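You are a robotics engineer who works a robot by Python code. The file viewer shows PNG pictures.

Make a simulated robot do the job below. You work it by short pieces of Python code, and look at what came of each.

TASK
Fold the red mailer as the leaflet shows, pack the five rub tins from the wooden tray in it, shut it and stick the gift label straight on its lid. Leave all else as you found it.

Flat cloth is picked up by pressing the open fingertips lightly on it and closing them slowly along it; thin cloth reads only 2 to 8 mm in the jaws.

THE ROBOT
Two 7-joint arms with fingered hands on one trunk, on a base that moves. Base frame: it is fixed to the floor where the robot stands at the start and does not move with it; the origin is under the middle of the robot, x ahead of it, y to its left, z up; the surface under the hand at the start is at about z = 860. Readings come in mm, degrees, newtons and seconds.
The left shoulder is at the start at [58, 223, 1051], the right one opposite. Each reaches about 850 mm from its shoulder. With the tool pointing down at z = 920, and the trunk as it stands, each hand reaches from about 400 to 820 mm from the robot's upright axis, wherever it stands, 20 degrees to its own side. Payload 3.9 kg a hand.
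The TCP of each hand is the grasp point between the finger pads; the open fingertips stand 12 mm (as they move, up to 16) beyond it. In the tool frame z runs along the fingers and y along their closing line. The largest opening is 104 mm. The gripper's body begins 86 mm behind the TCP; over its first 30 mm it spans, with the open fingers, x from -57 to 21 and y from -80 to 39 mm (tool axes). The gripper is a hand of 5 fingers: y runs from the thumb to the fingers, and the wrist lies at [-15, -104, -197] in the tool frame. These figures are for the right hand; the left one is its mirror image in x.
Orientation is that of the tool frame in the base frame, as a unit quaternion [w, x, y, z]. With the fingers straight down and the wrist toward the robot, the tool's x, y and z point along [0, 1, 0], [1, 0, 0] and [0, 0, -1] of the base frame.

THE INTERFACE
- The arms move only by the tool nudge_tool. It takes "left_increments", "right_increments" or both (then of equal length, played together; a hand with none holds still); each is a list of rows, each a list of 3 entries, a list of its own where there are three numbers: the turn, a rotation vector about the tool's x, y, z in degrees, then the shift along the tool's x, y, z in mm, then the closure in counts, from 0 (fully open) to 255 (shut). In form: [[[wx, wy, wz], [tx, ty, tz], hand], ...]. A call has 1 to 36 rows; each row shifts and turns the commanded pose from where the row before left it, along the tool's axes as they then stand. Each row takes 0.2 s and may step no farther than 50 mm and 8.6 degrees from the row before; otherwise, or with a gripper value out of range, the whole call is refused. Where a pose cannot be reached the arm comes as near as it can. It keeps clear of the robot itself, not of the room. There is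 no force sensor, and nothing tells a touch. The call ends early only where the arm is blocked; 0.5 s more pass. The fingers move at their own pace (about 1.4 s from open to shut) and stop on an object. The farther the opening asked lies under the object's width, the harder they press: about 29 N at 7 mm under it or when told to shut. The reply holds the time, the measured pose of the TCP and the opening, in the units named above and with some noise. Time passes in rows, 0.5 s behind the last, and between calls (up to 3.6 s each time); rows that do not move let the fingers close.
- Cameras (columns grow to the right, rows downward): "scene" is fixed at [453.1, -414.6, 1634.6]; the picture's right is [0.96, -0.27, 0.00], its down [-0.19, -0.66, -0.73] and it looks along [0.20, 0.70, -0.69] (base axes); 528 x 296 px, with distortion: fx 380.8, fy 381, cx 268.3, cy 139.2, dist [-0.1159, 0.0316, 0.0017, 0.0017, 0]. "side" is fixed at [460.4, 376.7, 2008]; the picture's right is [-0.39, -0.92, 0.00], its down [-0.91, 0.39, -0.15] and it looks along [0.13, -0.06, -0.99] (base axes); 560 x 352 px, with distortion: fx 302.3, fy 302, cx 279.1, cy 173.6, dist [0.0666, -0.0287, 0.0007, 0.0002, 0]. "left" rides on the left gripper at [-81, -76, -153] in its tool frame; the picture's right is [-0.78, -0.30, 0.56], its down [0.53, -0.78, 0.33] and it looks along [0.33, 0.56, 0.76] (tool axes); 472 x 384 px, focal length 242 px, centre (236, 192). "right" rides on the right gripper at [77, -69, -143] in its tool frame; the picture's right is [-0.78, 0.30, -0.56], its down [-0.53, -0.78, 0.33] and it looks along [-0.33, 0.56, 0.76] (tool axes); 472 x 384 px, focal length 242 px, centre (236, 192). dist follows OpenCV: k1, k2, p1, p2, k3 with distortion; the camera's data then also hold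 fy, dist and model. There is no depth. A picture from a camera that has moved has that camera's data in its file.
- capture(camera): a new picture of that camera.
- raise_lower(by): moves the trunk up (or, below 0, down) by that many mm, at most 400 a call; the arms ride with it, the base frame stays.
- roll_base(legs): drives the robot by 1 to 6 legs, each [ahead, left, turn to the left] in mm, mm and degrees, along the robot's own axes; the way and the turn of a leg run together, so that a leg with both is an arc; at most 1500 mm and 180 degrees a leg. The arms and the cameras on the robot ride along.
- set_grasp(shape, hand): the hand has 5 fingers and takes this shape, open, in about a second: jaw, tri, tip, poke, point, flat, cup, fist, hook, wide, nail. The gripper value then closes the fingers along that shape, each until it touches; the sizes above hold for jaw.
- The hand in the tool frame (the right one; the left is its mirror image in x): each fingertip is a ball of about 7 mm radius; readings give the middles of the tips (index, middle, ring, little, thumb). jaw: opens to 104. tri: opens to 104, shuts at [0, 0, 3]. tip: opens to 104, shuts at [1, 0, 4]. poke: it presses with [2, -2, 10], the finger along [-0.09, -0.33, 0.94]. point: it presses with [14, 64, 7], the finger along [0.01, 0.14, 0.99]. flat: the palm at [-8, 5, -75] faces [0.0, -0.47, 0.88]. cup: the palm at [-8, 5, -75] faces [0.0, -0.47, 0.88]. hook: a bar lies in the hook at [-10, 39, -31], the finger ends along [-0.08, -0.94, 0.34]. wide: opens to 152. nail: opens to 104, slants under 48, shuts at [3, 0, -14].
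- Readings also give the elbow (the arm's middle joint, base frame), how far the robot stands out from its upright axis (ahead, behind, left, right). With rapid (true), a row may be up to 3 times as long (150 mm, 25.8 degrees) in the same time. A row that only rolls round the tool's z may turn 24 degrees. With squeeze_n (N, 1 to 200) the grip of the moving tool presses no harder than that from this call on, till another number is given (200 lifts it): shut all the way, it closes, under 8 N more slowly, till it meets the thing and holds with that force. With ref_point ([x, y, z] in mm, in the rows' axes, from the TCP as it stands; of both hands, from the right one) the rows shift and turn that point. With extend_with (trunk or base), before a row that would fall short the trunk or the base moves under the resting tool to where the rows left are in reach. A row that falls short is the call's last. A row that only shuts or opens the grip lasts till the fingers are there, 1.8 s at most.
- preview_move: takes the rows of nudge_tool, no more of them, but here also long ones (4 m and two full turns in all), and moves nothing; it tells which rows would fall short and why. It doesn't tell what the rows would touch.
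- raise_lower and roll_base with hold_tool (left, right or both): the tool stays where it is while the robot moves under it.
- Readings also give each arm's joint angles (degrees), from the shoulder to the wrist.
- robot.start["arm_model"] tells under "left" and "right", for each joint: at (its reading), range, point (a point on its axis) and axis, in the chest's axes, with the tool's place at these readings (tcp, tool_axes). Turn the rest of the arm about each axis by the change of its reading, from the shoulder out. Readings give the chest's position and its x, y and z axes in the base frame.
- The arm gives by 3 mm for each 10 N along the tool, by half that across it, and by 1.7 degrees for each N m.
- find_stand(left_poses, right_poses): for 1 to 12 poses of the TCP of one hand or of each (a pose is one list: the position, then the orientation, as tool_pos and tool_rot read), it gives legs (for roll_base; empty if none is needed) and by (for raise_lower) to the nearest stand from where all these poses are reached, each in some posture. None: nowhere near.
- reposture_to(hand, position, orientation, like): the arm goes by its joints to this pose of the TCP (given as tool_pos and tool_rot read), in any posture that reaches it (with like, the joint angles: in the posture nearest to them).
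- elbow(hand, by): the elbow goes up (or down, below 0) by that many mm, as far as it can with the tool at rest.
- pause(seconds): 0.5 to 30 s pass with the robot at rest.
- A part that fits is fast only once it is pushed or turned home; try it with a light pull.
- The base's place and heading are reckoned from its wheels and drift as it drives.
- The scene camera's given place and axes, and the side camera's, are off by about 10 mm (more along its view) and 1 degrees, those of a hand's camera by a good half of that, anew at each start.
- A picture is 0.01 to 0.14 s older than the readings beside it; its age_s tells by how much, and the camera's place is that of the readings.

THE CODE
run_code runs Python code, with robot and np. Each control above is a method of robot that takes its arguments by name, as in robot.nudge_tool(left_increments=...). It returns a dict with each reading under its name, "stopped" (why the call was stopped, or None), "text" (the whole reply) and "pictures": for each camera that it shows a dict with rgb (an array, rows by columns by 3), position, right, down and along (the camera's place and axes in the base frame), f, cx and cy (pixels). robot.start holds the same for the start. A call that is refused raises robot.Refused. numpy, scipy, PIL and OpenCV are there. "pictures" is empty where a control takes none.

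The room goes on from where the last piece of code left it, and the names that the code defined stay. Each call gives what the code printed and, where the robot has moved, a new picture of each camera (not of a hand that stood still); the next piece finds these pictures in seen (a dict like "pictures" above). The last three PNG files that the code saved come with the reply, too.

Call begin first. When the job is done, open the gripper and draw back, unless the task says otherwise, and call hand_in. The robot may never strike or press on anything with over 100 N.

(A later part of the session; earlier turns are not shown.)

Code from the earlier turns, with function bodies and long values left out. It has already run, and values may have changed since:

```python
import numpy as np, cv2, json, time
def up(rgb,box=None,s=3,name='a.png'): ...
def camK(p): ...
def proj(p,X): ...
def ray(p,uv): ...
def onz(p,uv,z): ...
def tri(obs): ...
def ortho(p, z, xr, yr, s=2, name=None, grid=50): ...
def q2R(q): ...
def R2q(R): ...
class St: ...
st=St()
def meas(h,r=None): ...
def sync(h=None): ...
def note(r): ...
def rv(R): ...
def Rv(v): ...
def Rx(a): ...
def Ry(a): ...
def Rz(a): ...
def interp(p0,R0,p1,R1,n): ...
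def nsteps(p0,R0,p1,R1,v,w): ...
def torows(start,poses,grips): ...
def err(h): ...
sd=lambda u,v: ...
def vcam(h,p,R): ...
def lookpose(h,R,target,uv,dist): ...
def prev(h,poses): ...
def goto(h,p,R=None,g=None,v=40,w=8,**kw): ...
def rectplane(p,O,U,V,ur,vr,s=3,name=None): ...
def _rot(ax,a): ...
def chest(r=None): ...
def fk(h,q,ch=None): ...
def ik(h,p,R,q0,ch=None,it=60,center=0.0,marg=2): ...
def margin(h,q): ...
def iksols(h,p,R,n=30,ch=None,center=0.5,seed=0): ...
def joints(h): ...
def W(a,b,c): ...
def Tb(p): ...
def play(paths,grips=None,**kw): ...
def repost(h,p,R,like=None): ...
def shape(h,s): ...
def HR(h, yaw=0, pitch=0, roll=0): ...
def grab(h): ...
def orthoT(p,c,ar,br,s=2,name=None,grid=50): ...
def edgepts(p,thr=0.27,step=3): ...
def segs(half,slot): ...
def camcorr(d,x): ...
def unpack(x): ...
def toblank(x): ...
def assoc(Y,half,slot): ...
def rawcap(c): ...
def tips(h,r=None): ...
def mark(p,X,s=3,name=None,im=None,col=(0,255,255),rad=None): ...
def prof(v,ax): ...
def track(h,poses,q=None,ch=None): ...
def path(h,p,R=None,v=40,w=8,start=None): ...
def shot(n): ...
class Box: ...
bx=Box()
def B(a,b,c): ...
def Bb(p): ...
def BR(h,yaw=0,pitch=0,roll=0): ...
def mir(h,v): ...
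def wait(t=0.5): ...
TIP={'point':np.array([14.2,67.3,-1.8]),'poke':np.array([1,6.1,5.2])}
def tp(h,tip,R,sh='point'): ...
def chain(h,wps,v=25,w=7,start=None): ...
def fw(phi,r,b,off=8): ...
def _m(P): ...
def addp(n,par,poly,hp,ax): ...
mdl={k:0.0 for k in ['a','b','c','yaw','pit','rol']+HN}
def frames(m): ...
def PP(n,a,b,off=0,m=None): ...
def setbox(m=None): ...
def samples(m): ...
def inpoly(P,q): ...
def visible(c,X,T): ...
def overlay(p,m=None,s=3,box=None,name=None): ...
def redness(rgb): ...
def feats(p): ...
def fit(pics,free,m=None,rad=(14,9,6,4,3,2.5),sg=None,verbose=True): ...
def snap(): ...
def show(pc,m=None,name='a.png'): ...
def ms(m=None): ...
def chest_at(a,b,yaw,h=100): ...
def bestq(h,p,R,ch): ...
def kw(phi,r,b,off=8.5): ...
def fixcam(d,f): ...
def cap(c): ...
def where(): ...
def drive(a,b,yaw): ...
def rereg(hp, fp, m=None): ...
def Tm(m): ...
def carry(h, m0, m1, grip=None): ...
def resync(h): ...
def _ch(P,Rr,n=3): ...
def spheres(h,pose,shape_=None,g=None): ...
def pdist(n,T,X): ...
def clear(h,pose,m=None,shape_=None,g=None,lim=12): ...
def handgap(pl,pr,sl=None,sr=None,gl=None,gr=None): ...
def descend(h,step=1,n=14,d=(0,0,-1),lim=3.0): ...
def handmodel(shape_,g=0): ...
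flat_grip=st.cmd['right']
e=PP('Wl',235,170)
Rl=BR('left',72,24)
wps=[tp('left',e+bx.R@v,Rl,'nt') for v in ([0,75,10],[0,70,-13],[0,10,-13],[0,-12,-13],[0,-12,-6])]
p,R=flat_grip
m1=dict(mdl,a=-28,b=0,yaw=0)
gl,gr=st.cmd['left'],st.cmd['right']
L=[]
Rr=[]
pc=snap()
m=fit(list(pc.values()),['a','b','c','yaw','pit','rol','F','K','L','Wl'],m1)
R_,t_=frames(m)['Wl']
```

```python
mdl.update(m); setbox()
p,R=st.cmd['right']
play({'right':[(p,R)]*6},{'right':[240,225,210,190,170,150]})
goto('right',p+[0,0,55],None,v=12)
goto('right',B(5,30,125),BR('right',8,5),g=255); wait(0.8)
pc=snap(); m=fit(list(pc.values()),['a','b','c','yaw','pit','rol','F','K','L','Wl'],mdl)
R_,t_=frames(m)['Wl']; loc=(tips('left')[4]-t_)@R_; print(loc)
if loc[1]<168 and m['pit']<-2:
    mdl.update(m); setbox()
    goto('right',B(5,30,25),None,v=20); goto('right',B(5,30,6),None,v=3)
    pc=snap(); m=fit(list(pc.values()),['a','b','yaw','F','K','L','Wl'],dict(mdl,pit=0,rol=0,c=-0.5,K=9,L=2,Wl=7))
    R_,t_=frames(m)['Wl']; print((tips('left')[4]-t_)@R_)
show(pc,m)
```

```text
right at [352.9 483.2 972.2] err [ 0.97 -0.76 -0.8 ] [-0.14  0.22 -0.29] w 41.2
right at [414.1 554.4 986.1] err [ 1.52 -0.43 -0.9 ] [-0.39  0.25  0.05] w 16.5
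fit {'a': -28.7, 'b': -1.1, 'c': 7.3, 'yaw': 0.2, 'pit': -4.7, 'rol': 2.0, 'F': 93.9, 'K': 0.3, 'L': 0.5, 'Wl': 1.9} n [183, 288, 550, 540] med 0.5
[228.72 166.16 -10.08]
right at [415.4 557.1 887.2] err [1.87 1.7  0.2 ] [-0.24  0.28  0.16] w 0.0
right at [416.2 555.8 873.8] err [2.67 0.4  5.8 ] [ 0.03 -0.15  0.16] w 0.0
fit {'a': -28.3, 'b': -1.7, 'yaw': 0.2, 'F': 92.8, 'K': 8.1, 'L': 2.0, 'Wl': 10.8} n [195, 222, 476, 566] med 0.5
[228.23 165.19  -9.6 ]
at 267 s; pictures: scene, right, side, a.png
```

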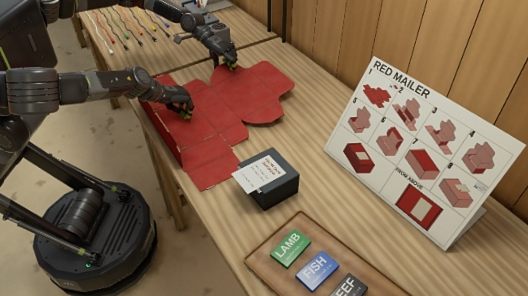

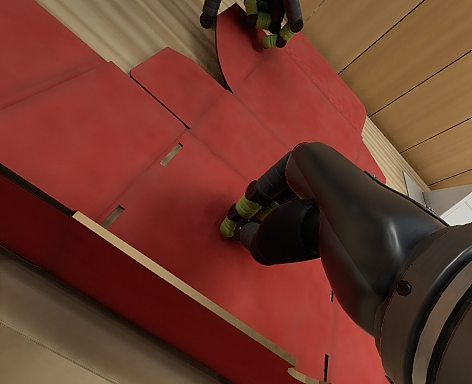

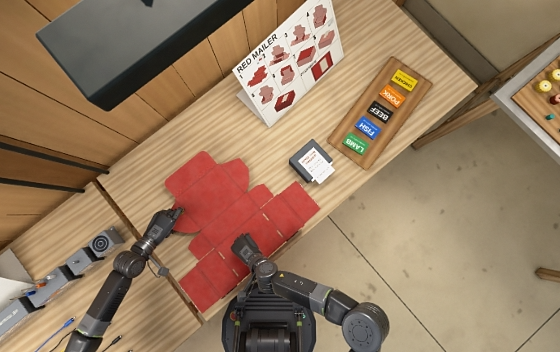

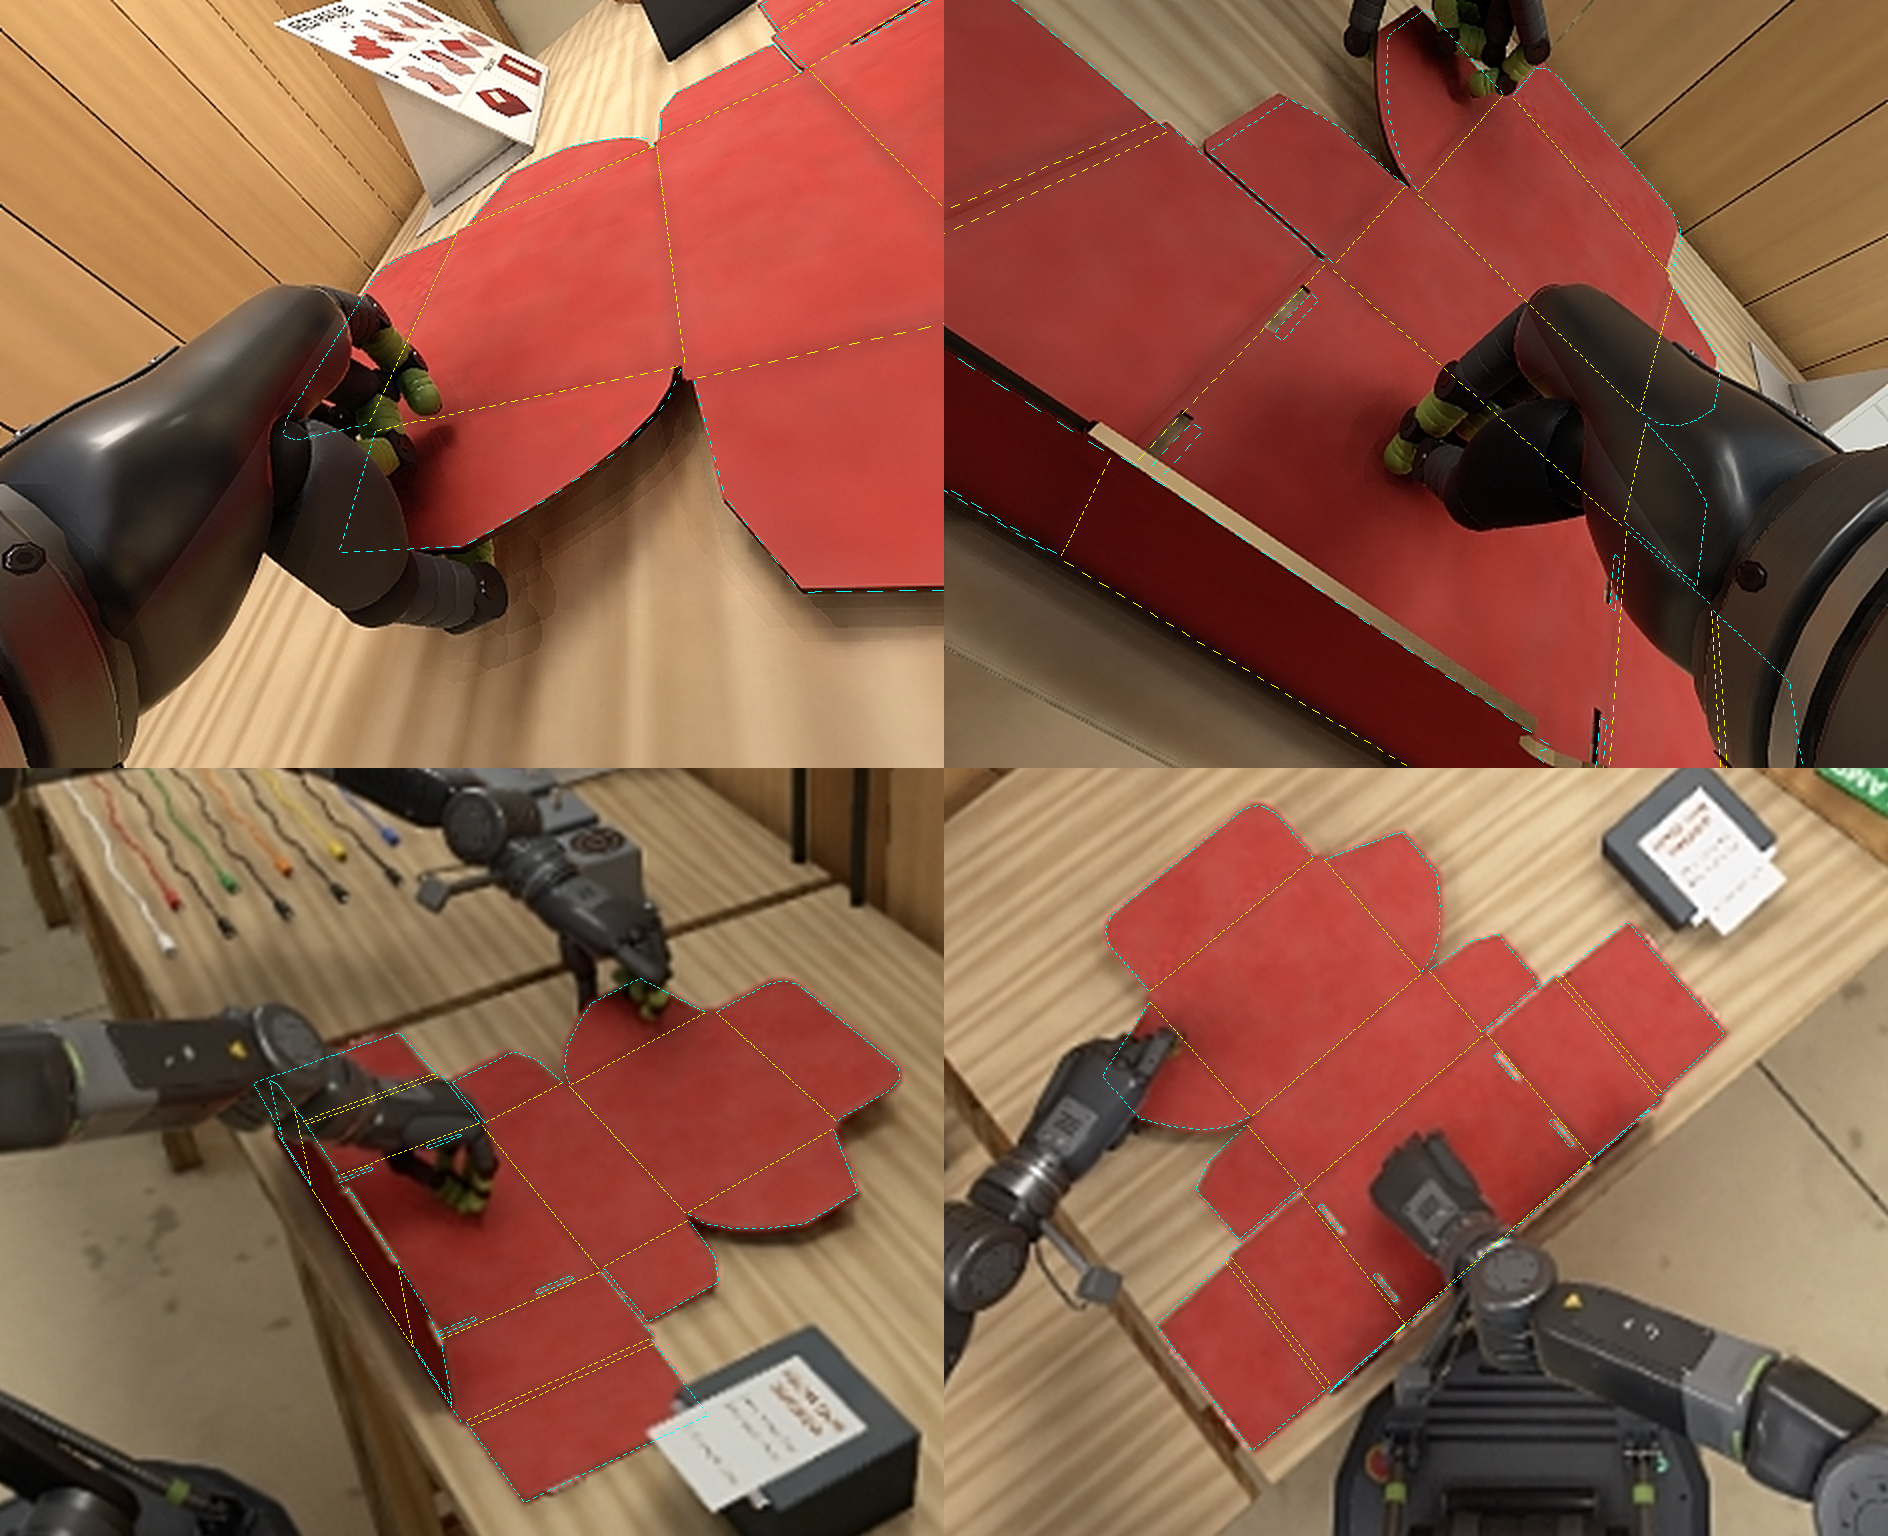

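```python
mdl.update(m); setbox()
def kstate(K,Kmax=None):
    e=min(K,36) if Kmax is None else max(36-(Kmax-K),-8*np.cos(np.radians(K)))
    g=8*np.cos(np.radians(K))
    return dict(mdl,K=K,Wl=max(0,0.67*(e+g)),L=0.5*e-0.25*g)
Rw,tw=frames(mdl)['Wl']; Rrel=Rw.T@st.cmd['left'][1]
def kpose(mk,lag=0,loc=(233,160,-9.5),pit=0):
    Rw,tw=frames(mk)['Wl']; R=bx.R@Ry(lag)@bx.R.T@Rw@Rx(pit)@Rrel
    return tp('left',Rw@np.array(loc)+tw,R,'nt')
q=joints('left')
for K in range(8,101,8):
    mk=kstate(K); po=kpose(mk,lag=min(15,(K-8)*.4),pit=-min(10,(K-8)*.4))
    w,mm,q=track('left',[po],q)
    print(K,Bb(po[0]).round(),round(w,1),round(mm),q.round(),clear('left',po,mk,lim=8),clear('right',meas('right'),mk,lim=20).keys(),handgap(po,meas('right')))
```

```text
8 [243. 130.  24.] 0.0 61 [ 63.  60. -71.  83.  98. -21. -25.] {'Wl': (1.5, 9)} dict_keys(['base', 'table']) 183.8
16 [234. 130.  57.] 0.0 52 [ 67.  63. -74.  92.  70. -21.  -1.] {'Wl': (1.4, 9)} dict_keys(['base', 'table']) 172.9
24 [219. 129.  86.] 0.0 42 [ 63.  65. -67. 102.  46. -27.  15.] {'Wl': (1.3, 9)} dict_keys(['base', 'table']) 162.0
32 [197. 128. 112.] 0.0 33 [ 59.  65. -62. 111.  29. -36.  23.] {'Wl': (1.3, 9)} dict_keys(['base', 'table']) 133.3
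40 [177. 127. 129.] 0.0 26 [ 57.  64. -59. 118.  19. -44.  26.] {'Wl': (1.3, 9)} dict_keys(['base', 'table']) 110.1
48 [158. 127. 141.] 0.0 20 [ 54.  63. -58. 124.  10. -48.  27.] {'Wl': (1.2, 9)} dict_keys(['base', 'table']) 98.2
56 [137. 128. 152.] 0.0 15 [ 50.  62. -58. 129.  -1. -52.  28.] {'Wl': (1.2, 36)} dict_keys(['base', 'table']) 90.2
64 [115. 128. 159.] 0.0 11 [ 46.  61. -58. 133. -13. -55.  26.] {'Wl': (1.2, 36)} dict_keys(['base', 'table']) 88.5
72 [ 93. 128. 163.] 0.0 9 [ 41.  59. -59. 135. -25. -57.  24.] {'Wl': (1.2, 36)} dict_keys(['base', 'table']) 79.2
80 [ 70. 128. 164.] 0.0 7 [ 36.  57. -60. 137. -38. -58.  21.] {'Wl': (1.1, 36)} dict_keys(['base', 'table']) 53.5
88 [ 47. 128. 162.] 0.0 8 [ 31.  54. -61. 136. -51. -57.  18.] {'Wl': (1.1, 36)} dict_keys(['base', 'table']) 30.7
96 [ 25. 128. 156.] 0.0 9 [ 26.  52. -62. 135. -64. -55.  17.] {'Wl': (1.1, 36)} dict_keys(['base', 'L', 'table']) 15.2
at 267 s; pictures: none, as the robot has not moved
```

```python
def kp(K): return kpose(kstate(K),lag=min(15,(K-8)*.4),pit=-min(10,(K-8)*.4))
play({'left':chain('left',[kp(K) for K in range(8,45,2)],v=8,w=4)})
pc=snap(); m=fit(list(pc.values()),['a','b','yaw','K','L','Wl'],kstate(44)); show(pc,m)
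R_,t_=frames(m)['Wl']; print((tips('left')[4]-t_)@R_,clear('left',meas('left'),m),err('left'))
```

```text
fit {'a': -28.4, 'b': -2.8, 'yaw': 0.1, 'K': 48.4, 'L': 5.9, 'Wl': 30.0} n [170, 165, 539, 584] med 0.52
[227.51 165.05 -10.46] {'Wl': (2.5, 9)} (array([-1.96,  2.41,  0.66]), array([ 0.08,  0.14, -0.03]))
at 273 s; pictures: scene, left, side, a.png
```

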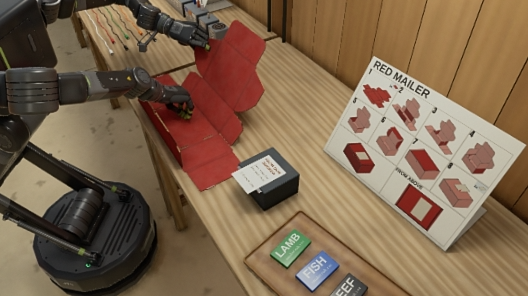

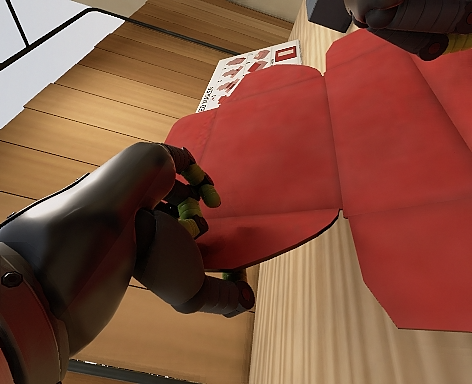

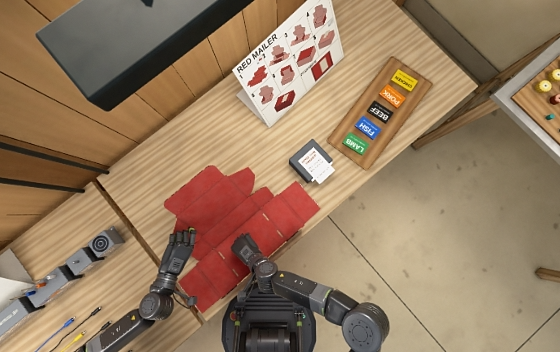

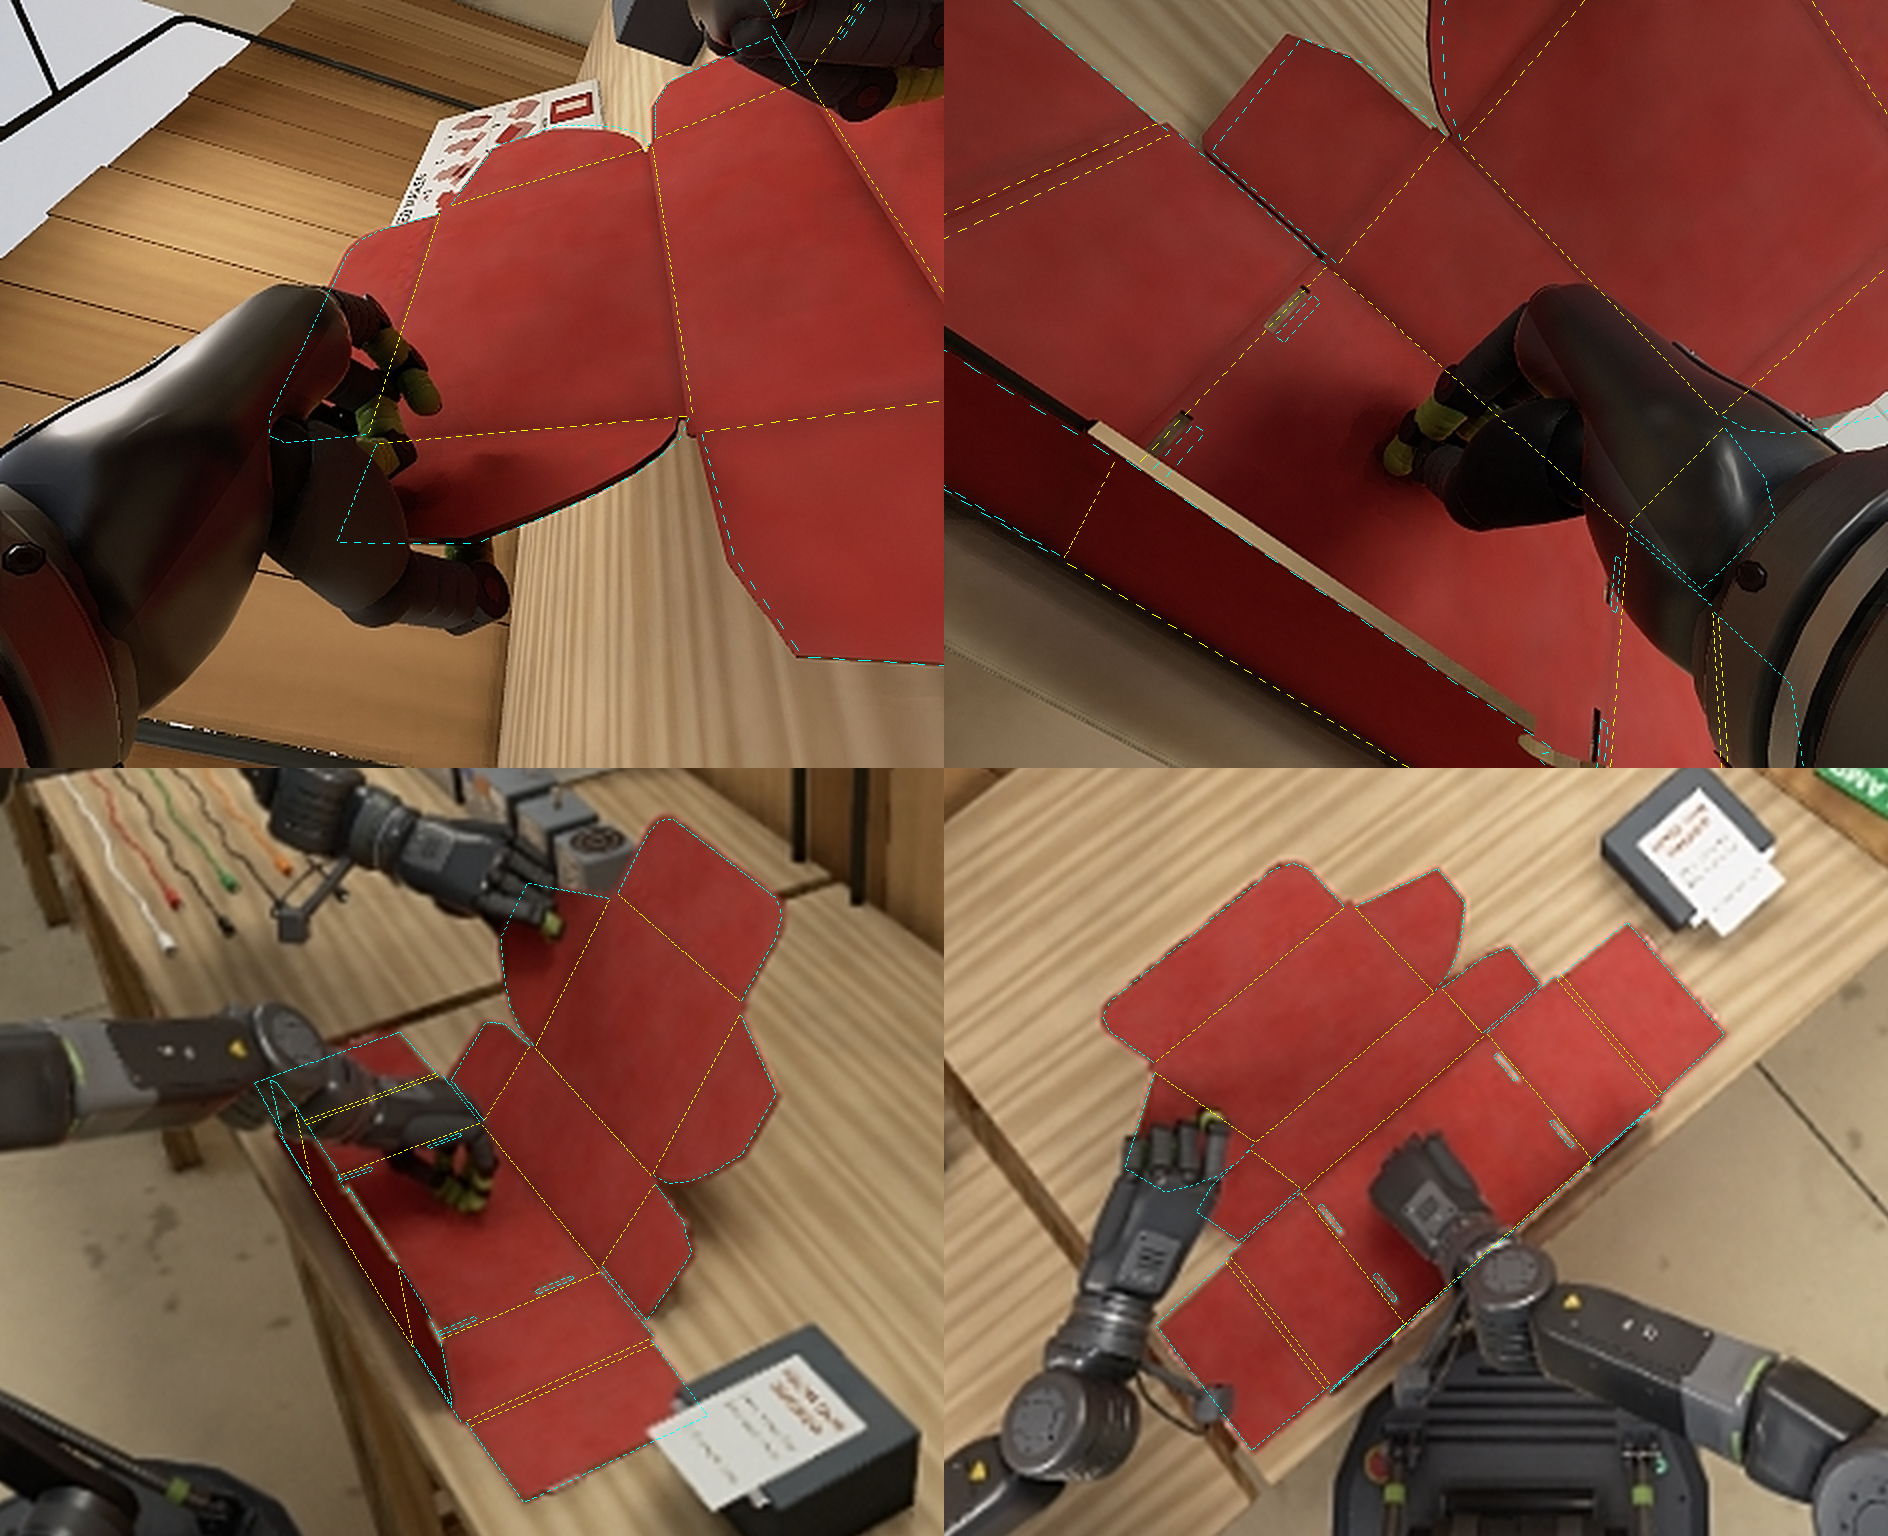

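```python
def kstate(K,Kmax=None):
    g=8*np.cos(np.radians(K)); e=min(K,36) if Kmax is None else max(36-(Kmax-K),-g)
    return dict(mdl,K=K,Wl=max(0,0.72*(e+g)),L=0.2*e-0.2*g)
def kp(K,Kmax=None,loc=(231,159,-9.5)): return kpose(kstate(K,Kmax),lag=15,pit=-10,loc=loc)
wps=[kp(K) for K in range(50,87,2)]
print(track('left',wps),clear('left',wps[-1],kstate(86),lim=30),handgap(wps[-1],meas('right')),prev('left',wps)[:100])
play({'left':chain('left',wps,v=8,w=4)})
pc=snap(); m=fit(list(pc.values()),['a','b','yaw','K','L','Wl'],kstate(86)); show(pc,m)
R_,t_=frames(m)['Wl']; print((tips('left')[4]-t_)@R_,clear('left',meas('left'),m),err('left'))
```

```text
(np.float64(0.007274239371603994), 6.250157954445882, array([ 33.48,  53.56, -53.88, 137.75, -30.54, -59.56,  16.33])) {'L': (19.3, 19), 'Wl': (0.7, 36)} 53.7 every row is in reach
left fingertips at the last pose, as now bent (base frame): [[432.0, 643.0, 10
fit {'a': -28.6, 'b': 2.7, 'yaw': -0.0, 'K': 81.5, 'L': 17.6, 'Wl': 28.7} n [112, 213, 472, 464] med 0.74
[235.36 157.16 -12.72] {'Wl': (-1.8, 36)} (array([-1.35,  2.62,  2.5 ]), array([-0.06,  0.11, -0.04]))
at 278 s; pictures: scene, left, side, a.png
```

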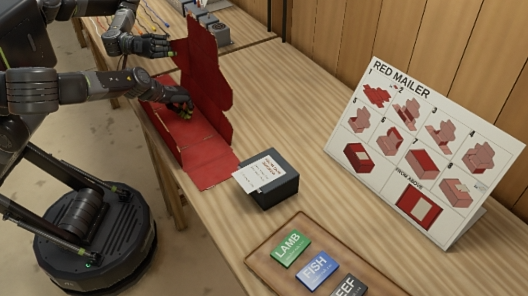

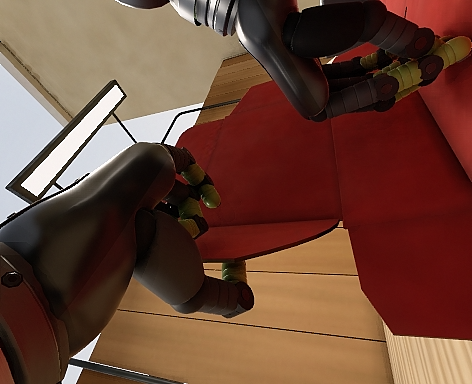

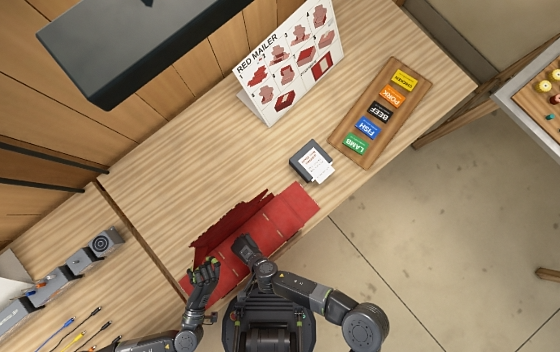

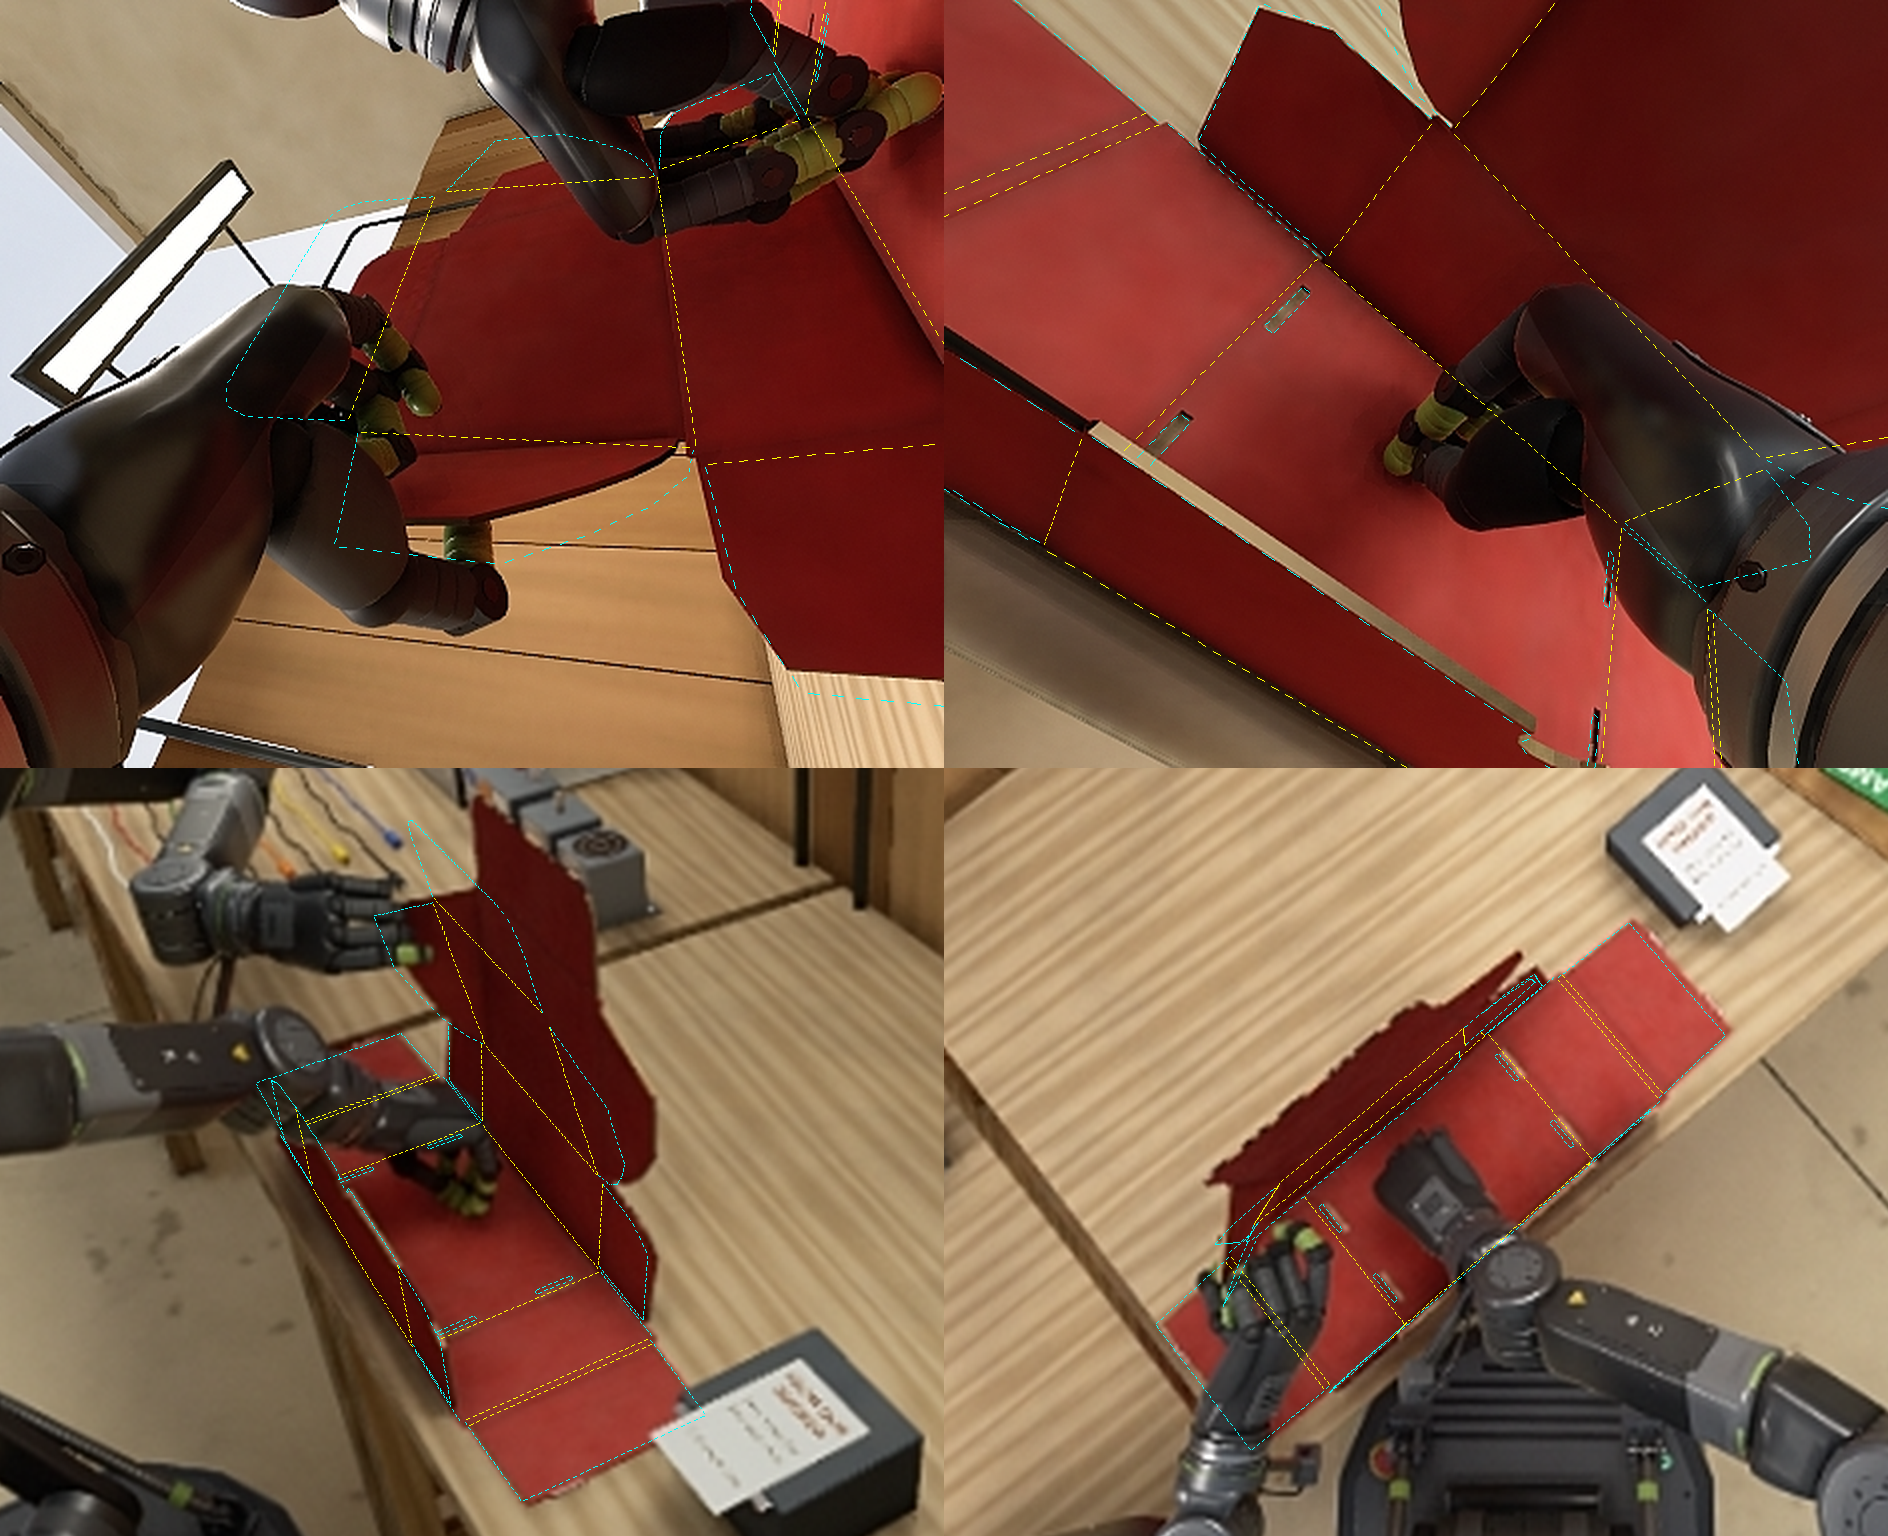

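```python
m=fit(list(pc.values()),['a','b','yaw','K','L','Wl'],dict(mdl,K=77,L=5,Wl=55)); 
R_,t_=frames(m)['Wl']; print((tips('left')[4]-t_)@R_,clear('left',meas('left'),m))
Km=m['K']; Wm=m['Wl']; mK=dict(m); Rrel2=frames(m)['Wl'][0].T@st.cmd['left'][1]; loc0=(st.cmd['left'][0]+st.cmd['left'][1]@mir('left',TIP['nt'])-t_)@R_
wps=[]
for t in np.linspace(0.05,1.15,23):
    mk=dict(mK,K=Km-42*t,Wl=max(Wm-36*t,0),L=mK['L']*(1-t)); Rw,tw=frames(mk)['Wl']
    wps.append(tp('left',Rw@(loc0+[0,-3*min(1,3*t),0])+tw,Rw@Rrel2,'nt'))
print(track('left',wps),clear('left',wps[-1],mk,lim=30))
play({'left':chain('left',wps,v=8,w=4)})
pc=snap(); m=fit(list(pc.values()),['a','b','yaw','K','L','Wl'],dict(mK,K=Km-42,Wl=Wm-36,L=0)); show(pc,m)
R_,t_=frames(m)['Wl']; print((tips('left')[4]-t_)@R_,clear('left',meas('left'),m),err('left'))
```

```text
fit {'a': -29.2, 'b': -3.1, 'yaw': 0.0, 'K': 80.1, 'L': 5.6, 'Wl': 39.5} n [192, 171, 537, 569] med 0.47
[229.67 170.31 -12.36] {'Wl': (3.6, 9)}
(np.float64(0.00791425755084667), 6.9654198693388025, array([ 40.39,  59.78, -48.18,  79.84,  -0.41,  34.05,  60.11])) {'Wl': (2.3, 9)}
fit {'a': -28.6, 'b': -2.5, 'yaw': 0.0, 'K': 29.1, 'L': -4.3, 'Wl': 16.8} n [229, 172, 527, 600] med 0.46
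[225.05 162.58 -16.12] {'Wl': (2.9, 26)} (array([-3.03,  1.21,  0.66]), array([-0.24,  0.29, -0.03]))
at 283 s; pictures: scene, left, side, a.png
```

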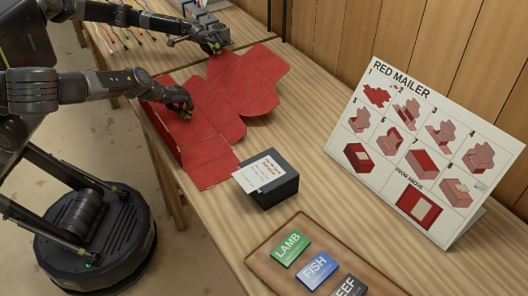

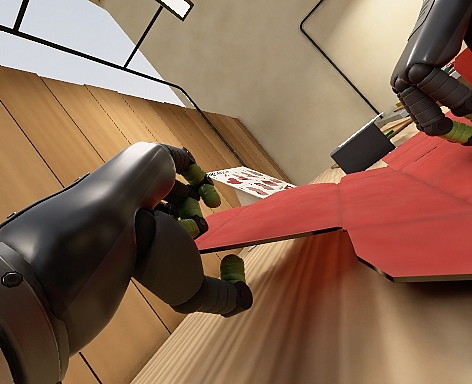

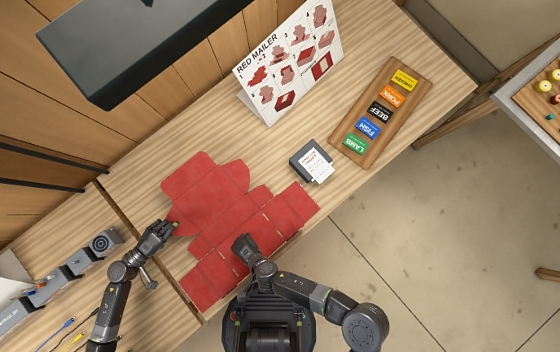

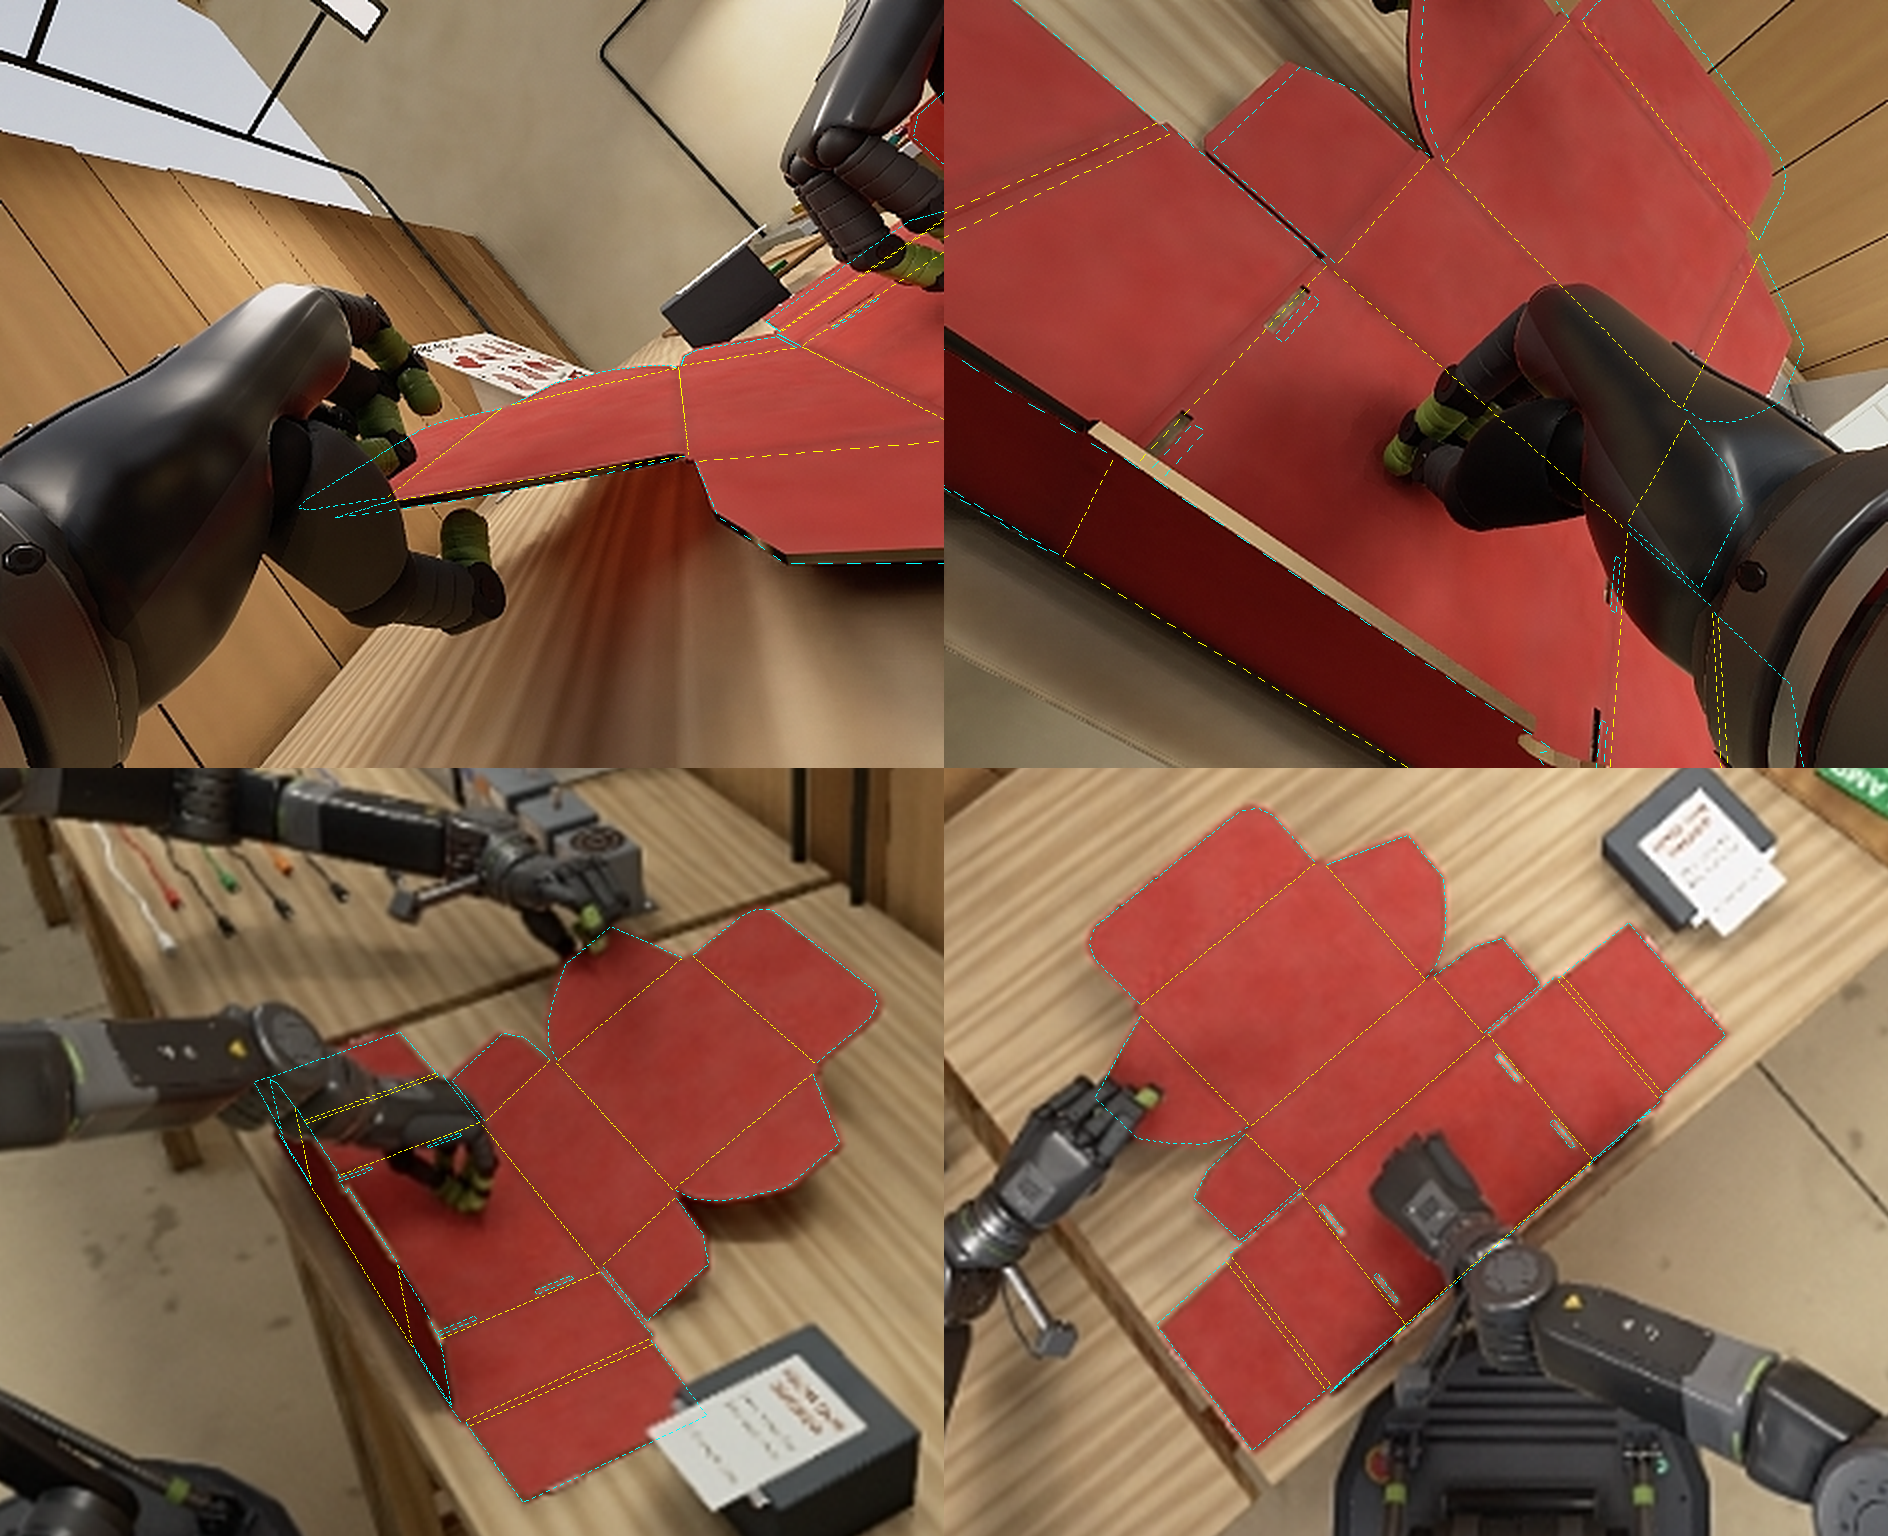

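```python
mdl.update(m); mdl['b']=-1.5; setbox()
p,R=st.cmd['left']; d=frames(mdl)['Wl'][0]@[0,1,0]
goto('left',p+d*75,R,v=12); goto('left',B(190,270,130),BR('left',75,30),v=25)
shape('left','point')
for a_,pit in [(-20,0),(-25,-5),(-28,-8),(-32,-10)]:
    po=(B(a_,25,11),BR('right',3,pit))
    print(a_,pit,track('right',[po])[:2],[clear('right',po,dict(mdl,K=128,L=L_),lim=15) for L_ in (-15,)])
def kback(mk,rf,b,off=-8.5):
    return PP('L' if rf>156 else 'K',rf,b,off,mk)
q=joints('left')
plan=[(29,-4,225,80,80,48),(45,0,225,80,85,46),(60,5,220,80,92,42),(75,8,210,80,100,38),(90,8,190,80,103,36),(95,0,140,85,103,35),(110,-5,138,85,103,35),(128,-20,136,85,103,35)]
for K,L_,rf,b,yaw,pit in plan:
    mk=dict(mdl,K=K,L=L_); po=tp('left',kback(mk,rf,b),BR('left',yaw,pit)); w,mm,q=track('left',[po]*2,q)
    print(K,Bb(kback(mk,rf,b)).round(),round(w,1),round(mm),q.round(),clear('left',po,mk,lim=8))
```

```text
left at [550.3 784.9 968.9] err [-0.1   1.94  0.49] [0.03 0.24 0.04] w 43.4
left at [517.3 841.9 992.7] err [-0.17  2.08  0.7 ] [-0.33  0.38  0.08] w 43.4
left point [[-13.7, 64.5, -1.0], [9.4, -8.5, -52.4], [23.2, -10.0, -57.7], [35.8, -10.1, -61.7], [-19.3, 33.3, -27.0]] 0.0
-20 0 (np.float64(1.90152142475587e-05), 42.70756597887593) [{'base': (-0.9, 19), 'F': (7.8, 1), 'K': (4.9, 22), 'L': (-10.7, 30), 'table': (2.0, 19)}]
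-25 -5 (np.float64(2.4548461856073537e-05), 40.68050014993971) [{'base': (-1.5, 19), 'F': (9.0, 2), 'K': (5.8, 22), 'L': (-10.3, 40), 'T': (13.7, 76), 'table': (1.4, 19)}]
-28 -8 (np.float64(2.77751682353515e-05), 39.409952619419926) [{'base': (-1.8, 19), 'F': (9.4, 2), 'K': (5.4, 21), 'L': (-10.6, 40), 'T': (4.8, 76), 'table': (1.1, 19)}]
-32 -10 (np.float64(3.0191802898822622e-05), 38.814319548803354) [{'base': (-2.1, 19), 'F': (7.5, 3), 'K': (6.0, 21), 'L': (-11.4, 30), 'T': (0.8, 76), 'table': (0.8, 19)}]
29 [212.  80.  60.] 0.0 68 [ 29.  47. -29.  76. -39.  31.  89.] {'L': (-8.3, 6), 'Wl': (-10.6, 55)}
45 [187.  80. 100.] 0.0 62 [ 35.  55. -38.  82. -36.  31.  95.] {'L': (-8.7, 6), 'Wl': (-10.9, 1)}
60 [150.  80. 124.] 0.0 56 [ 45.  62. -50.  88. -35.  33. 100.] {'L': (-6.1, 5), 'Wl': (-6.1, 5)}
75 [111.  80. 130.] 0.0 54 [ 54.  64. -59.  90. -35.  38. 103.] {'L': (-0.2, 6), 'Wl': (0.6, 5)}
90 [ 79.  80. 115.] 0.0 50 [ 56.  65. -64.  94. -35.  37. 102.] {'L': (0.1, 9), 'Wl': (5.7, 6)}
95 [78. 85. 65.] 0.0 53 [ 52.  63. -65.  91. -32.  36.  94.] {'K': (0.1, 9), 'L': (3.5, 6), 'Kel': (5.5, 5), 'Wl': (4.2, 6)}
110 [61. 85. 62.] 0.0 50 [ 51.  64. -67.  94. -31.  33.  93.] {'K': (0.1, 9), 'L': (7.5, 6), 'Kel': (7.0, 49)}
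128 [44. 85. 53.] 0.0 47 [ 50.  65. -68.  97. -30.  30.  92.] {'K': (0.2, 9), 'Kel': (3.8, 46)}
at 288 s; pictures: scene, left, side
```

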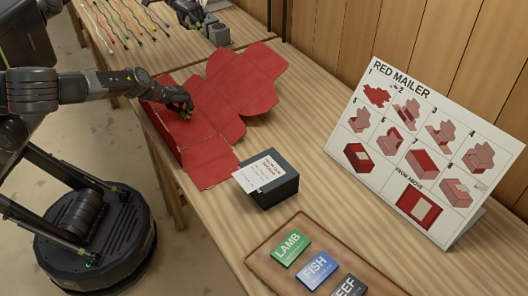

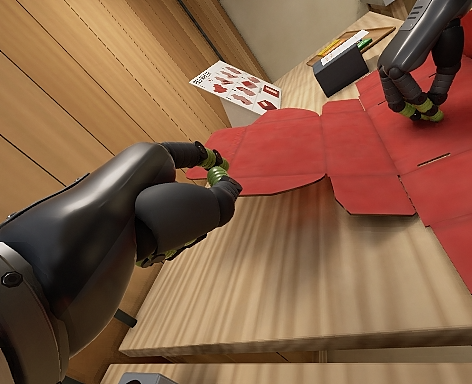

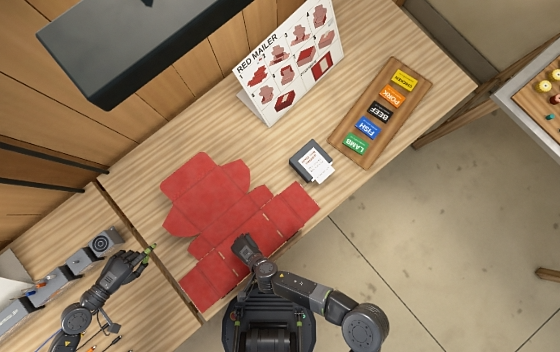

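```python
TIP['point']=np.array([14,63,0.])
for a_,pit in [(15,0),(10,-5),(5,-10),(12,-3)]:
    po=tp('right',B(a_,50,6),BR('right',0,pit))
    print(a_,pit,track('right',[po]*2)[:2],clear('right',po,dict(mdl,K=129,L=0),shape_='point',lim=15))
def solve_off(h,mk,pan,rf,b,R,names,sh='point',tol=0):
    for off in np.arange(-60,-5,.5):
        po=tp(h,PP(pan,rf,b,off,mk),R,sh); c=clear(h,po,mk,lim=5)
        if any(c[n][0]<=tol for n in names if n in c): break
    return off,po,c
plan=[(27,-4,17,225,85,85,50),(35,-2,25,225,85,87,48),(45,0,30,225,85,90,46),(60,5,30,220,82,94,42),(75,8,22,210,80,100,38),(88,8,17,190,80,103,36),(92,0,17,140,85,103,35),(108,0,17,138,85,103,35),(128,0,17,136,85,103,35)]
kw_=[]
for K,L_,W_,rf,b,yaw,pit in plan:
    mk=dict(mdl,K=K,L=L_,Wl=W_); off,po,c=solve_off('left',mk,'L' if rf>156 else 'K',rf,b,BR('left',yaw,pit),['K','L','Wl','Kel']); kw_.append(po)
    print(K,off,Bb(po[0]+po[1]@mir('left',TIP['point'])).round(),clear('left',po,mk,lim=15))
```

```text
15 0 (np.float64(0.02880272759529165), 39.4429677337714) {'base': (-1.9, 9), 'F': (-12.3, 41), 'L': (2.4, 10), 'T': (-3.0, 76), 'table': (1.0, 9)}
10 -5 (np.float64(0.02730747825004866), 41.69066780992361) {'base': (-1.9, 9), 'F': (-7.5, 42), 'L': (-1.0, 10), 'T': (-21.5, 76), 'table': (1.0, 9)}
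5 -10 (np.float64(0.02724706733785306), 41.20931498846038) {'base': (-1.9, 9), 'F': (-4.6, 42), 'L': (-9.6, 74), 'T': (-39.4, 76), 'table': (1.0, 9)}
12 -3 (np.float64(0.02779834640458219), 40.72446129151159) {'base': (-1.9, 9), 'F': (-7.9, 42), 'L': (0.3, 10), 'T': (-14.1, 76), 'table': (1.0, 9)}
27 -19.5 [218.  85.  45.] {'L': (1.6, 6), 'Wl': (-0.2, 3), 'table': (-4.0, 76), 'fan': (25.1, 76)}
35 -17.5 [209.  85.  69.] {'L': (0.0, 6), 'Wl': (-0.1, 5), 'fan': (25.6, 76)}
45 -16.0 [192.  85.  94.] {'L': (-0.2, 6), 'Wl': (-0.2, 6)}
60 -13.0 [154.  82. 122.] {'L': (-0.4, 5), 'Wl': (-0.4, 5)}
75 -8.5 [111.  80. 130.] {'L': (-0.1, 6), 'Wl': (0.7, 5)}
88 -8.0 [ 82.  80. 115.] {'L': (-0.4, 9), 'Wl': (4.8, 5)}
92 -8.0 [81. 85. 65.] {'K': (-0.4, 9), 'L': (2.4, 6), 'Kel': (4.2, 5), 'Wl': (3.1, 6)}
108 -8.0 [63. 85. 62.] {'K': (-0.4, 9), 'L': (6.7, 6), 'Kel': (6.4, 49), 'Wl': (7.4, 6)}
128 -8.0 [44. 85. 52.] {'K': (-0.4, 9), 'L': (11.6, 7), 'Kel': (3.2, 46), 'Wl': (12.8, 6)}
at 288 s; pictures: none, as the robot has not moved
```

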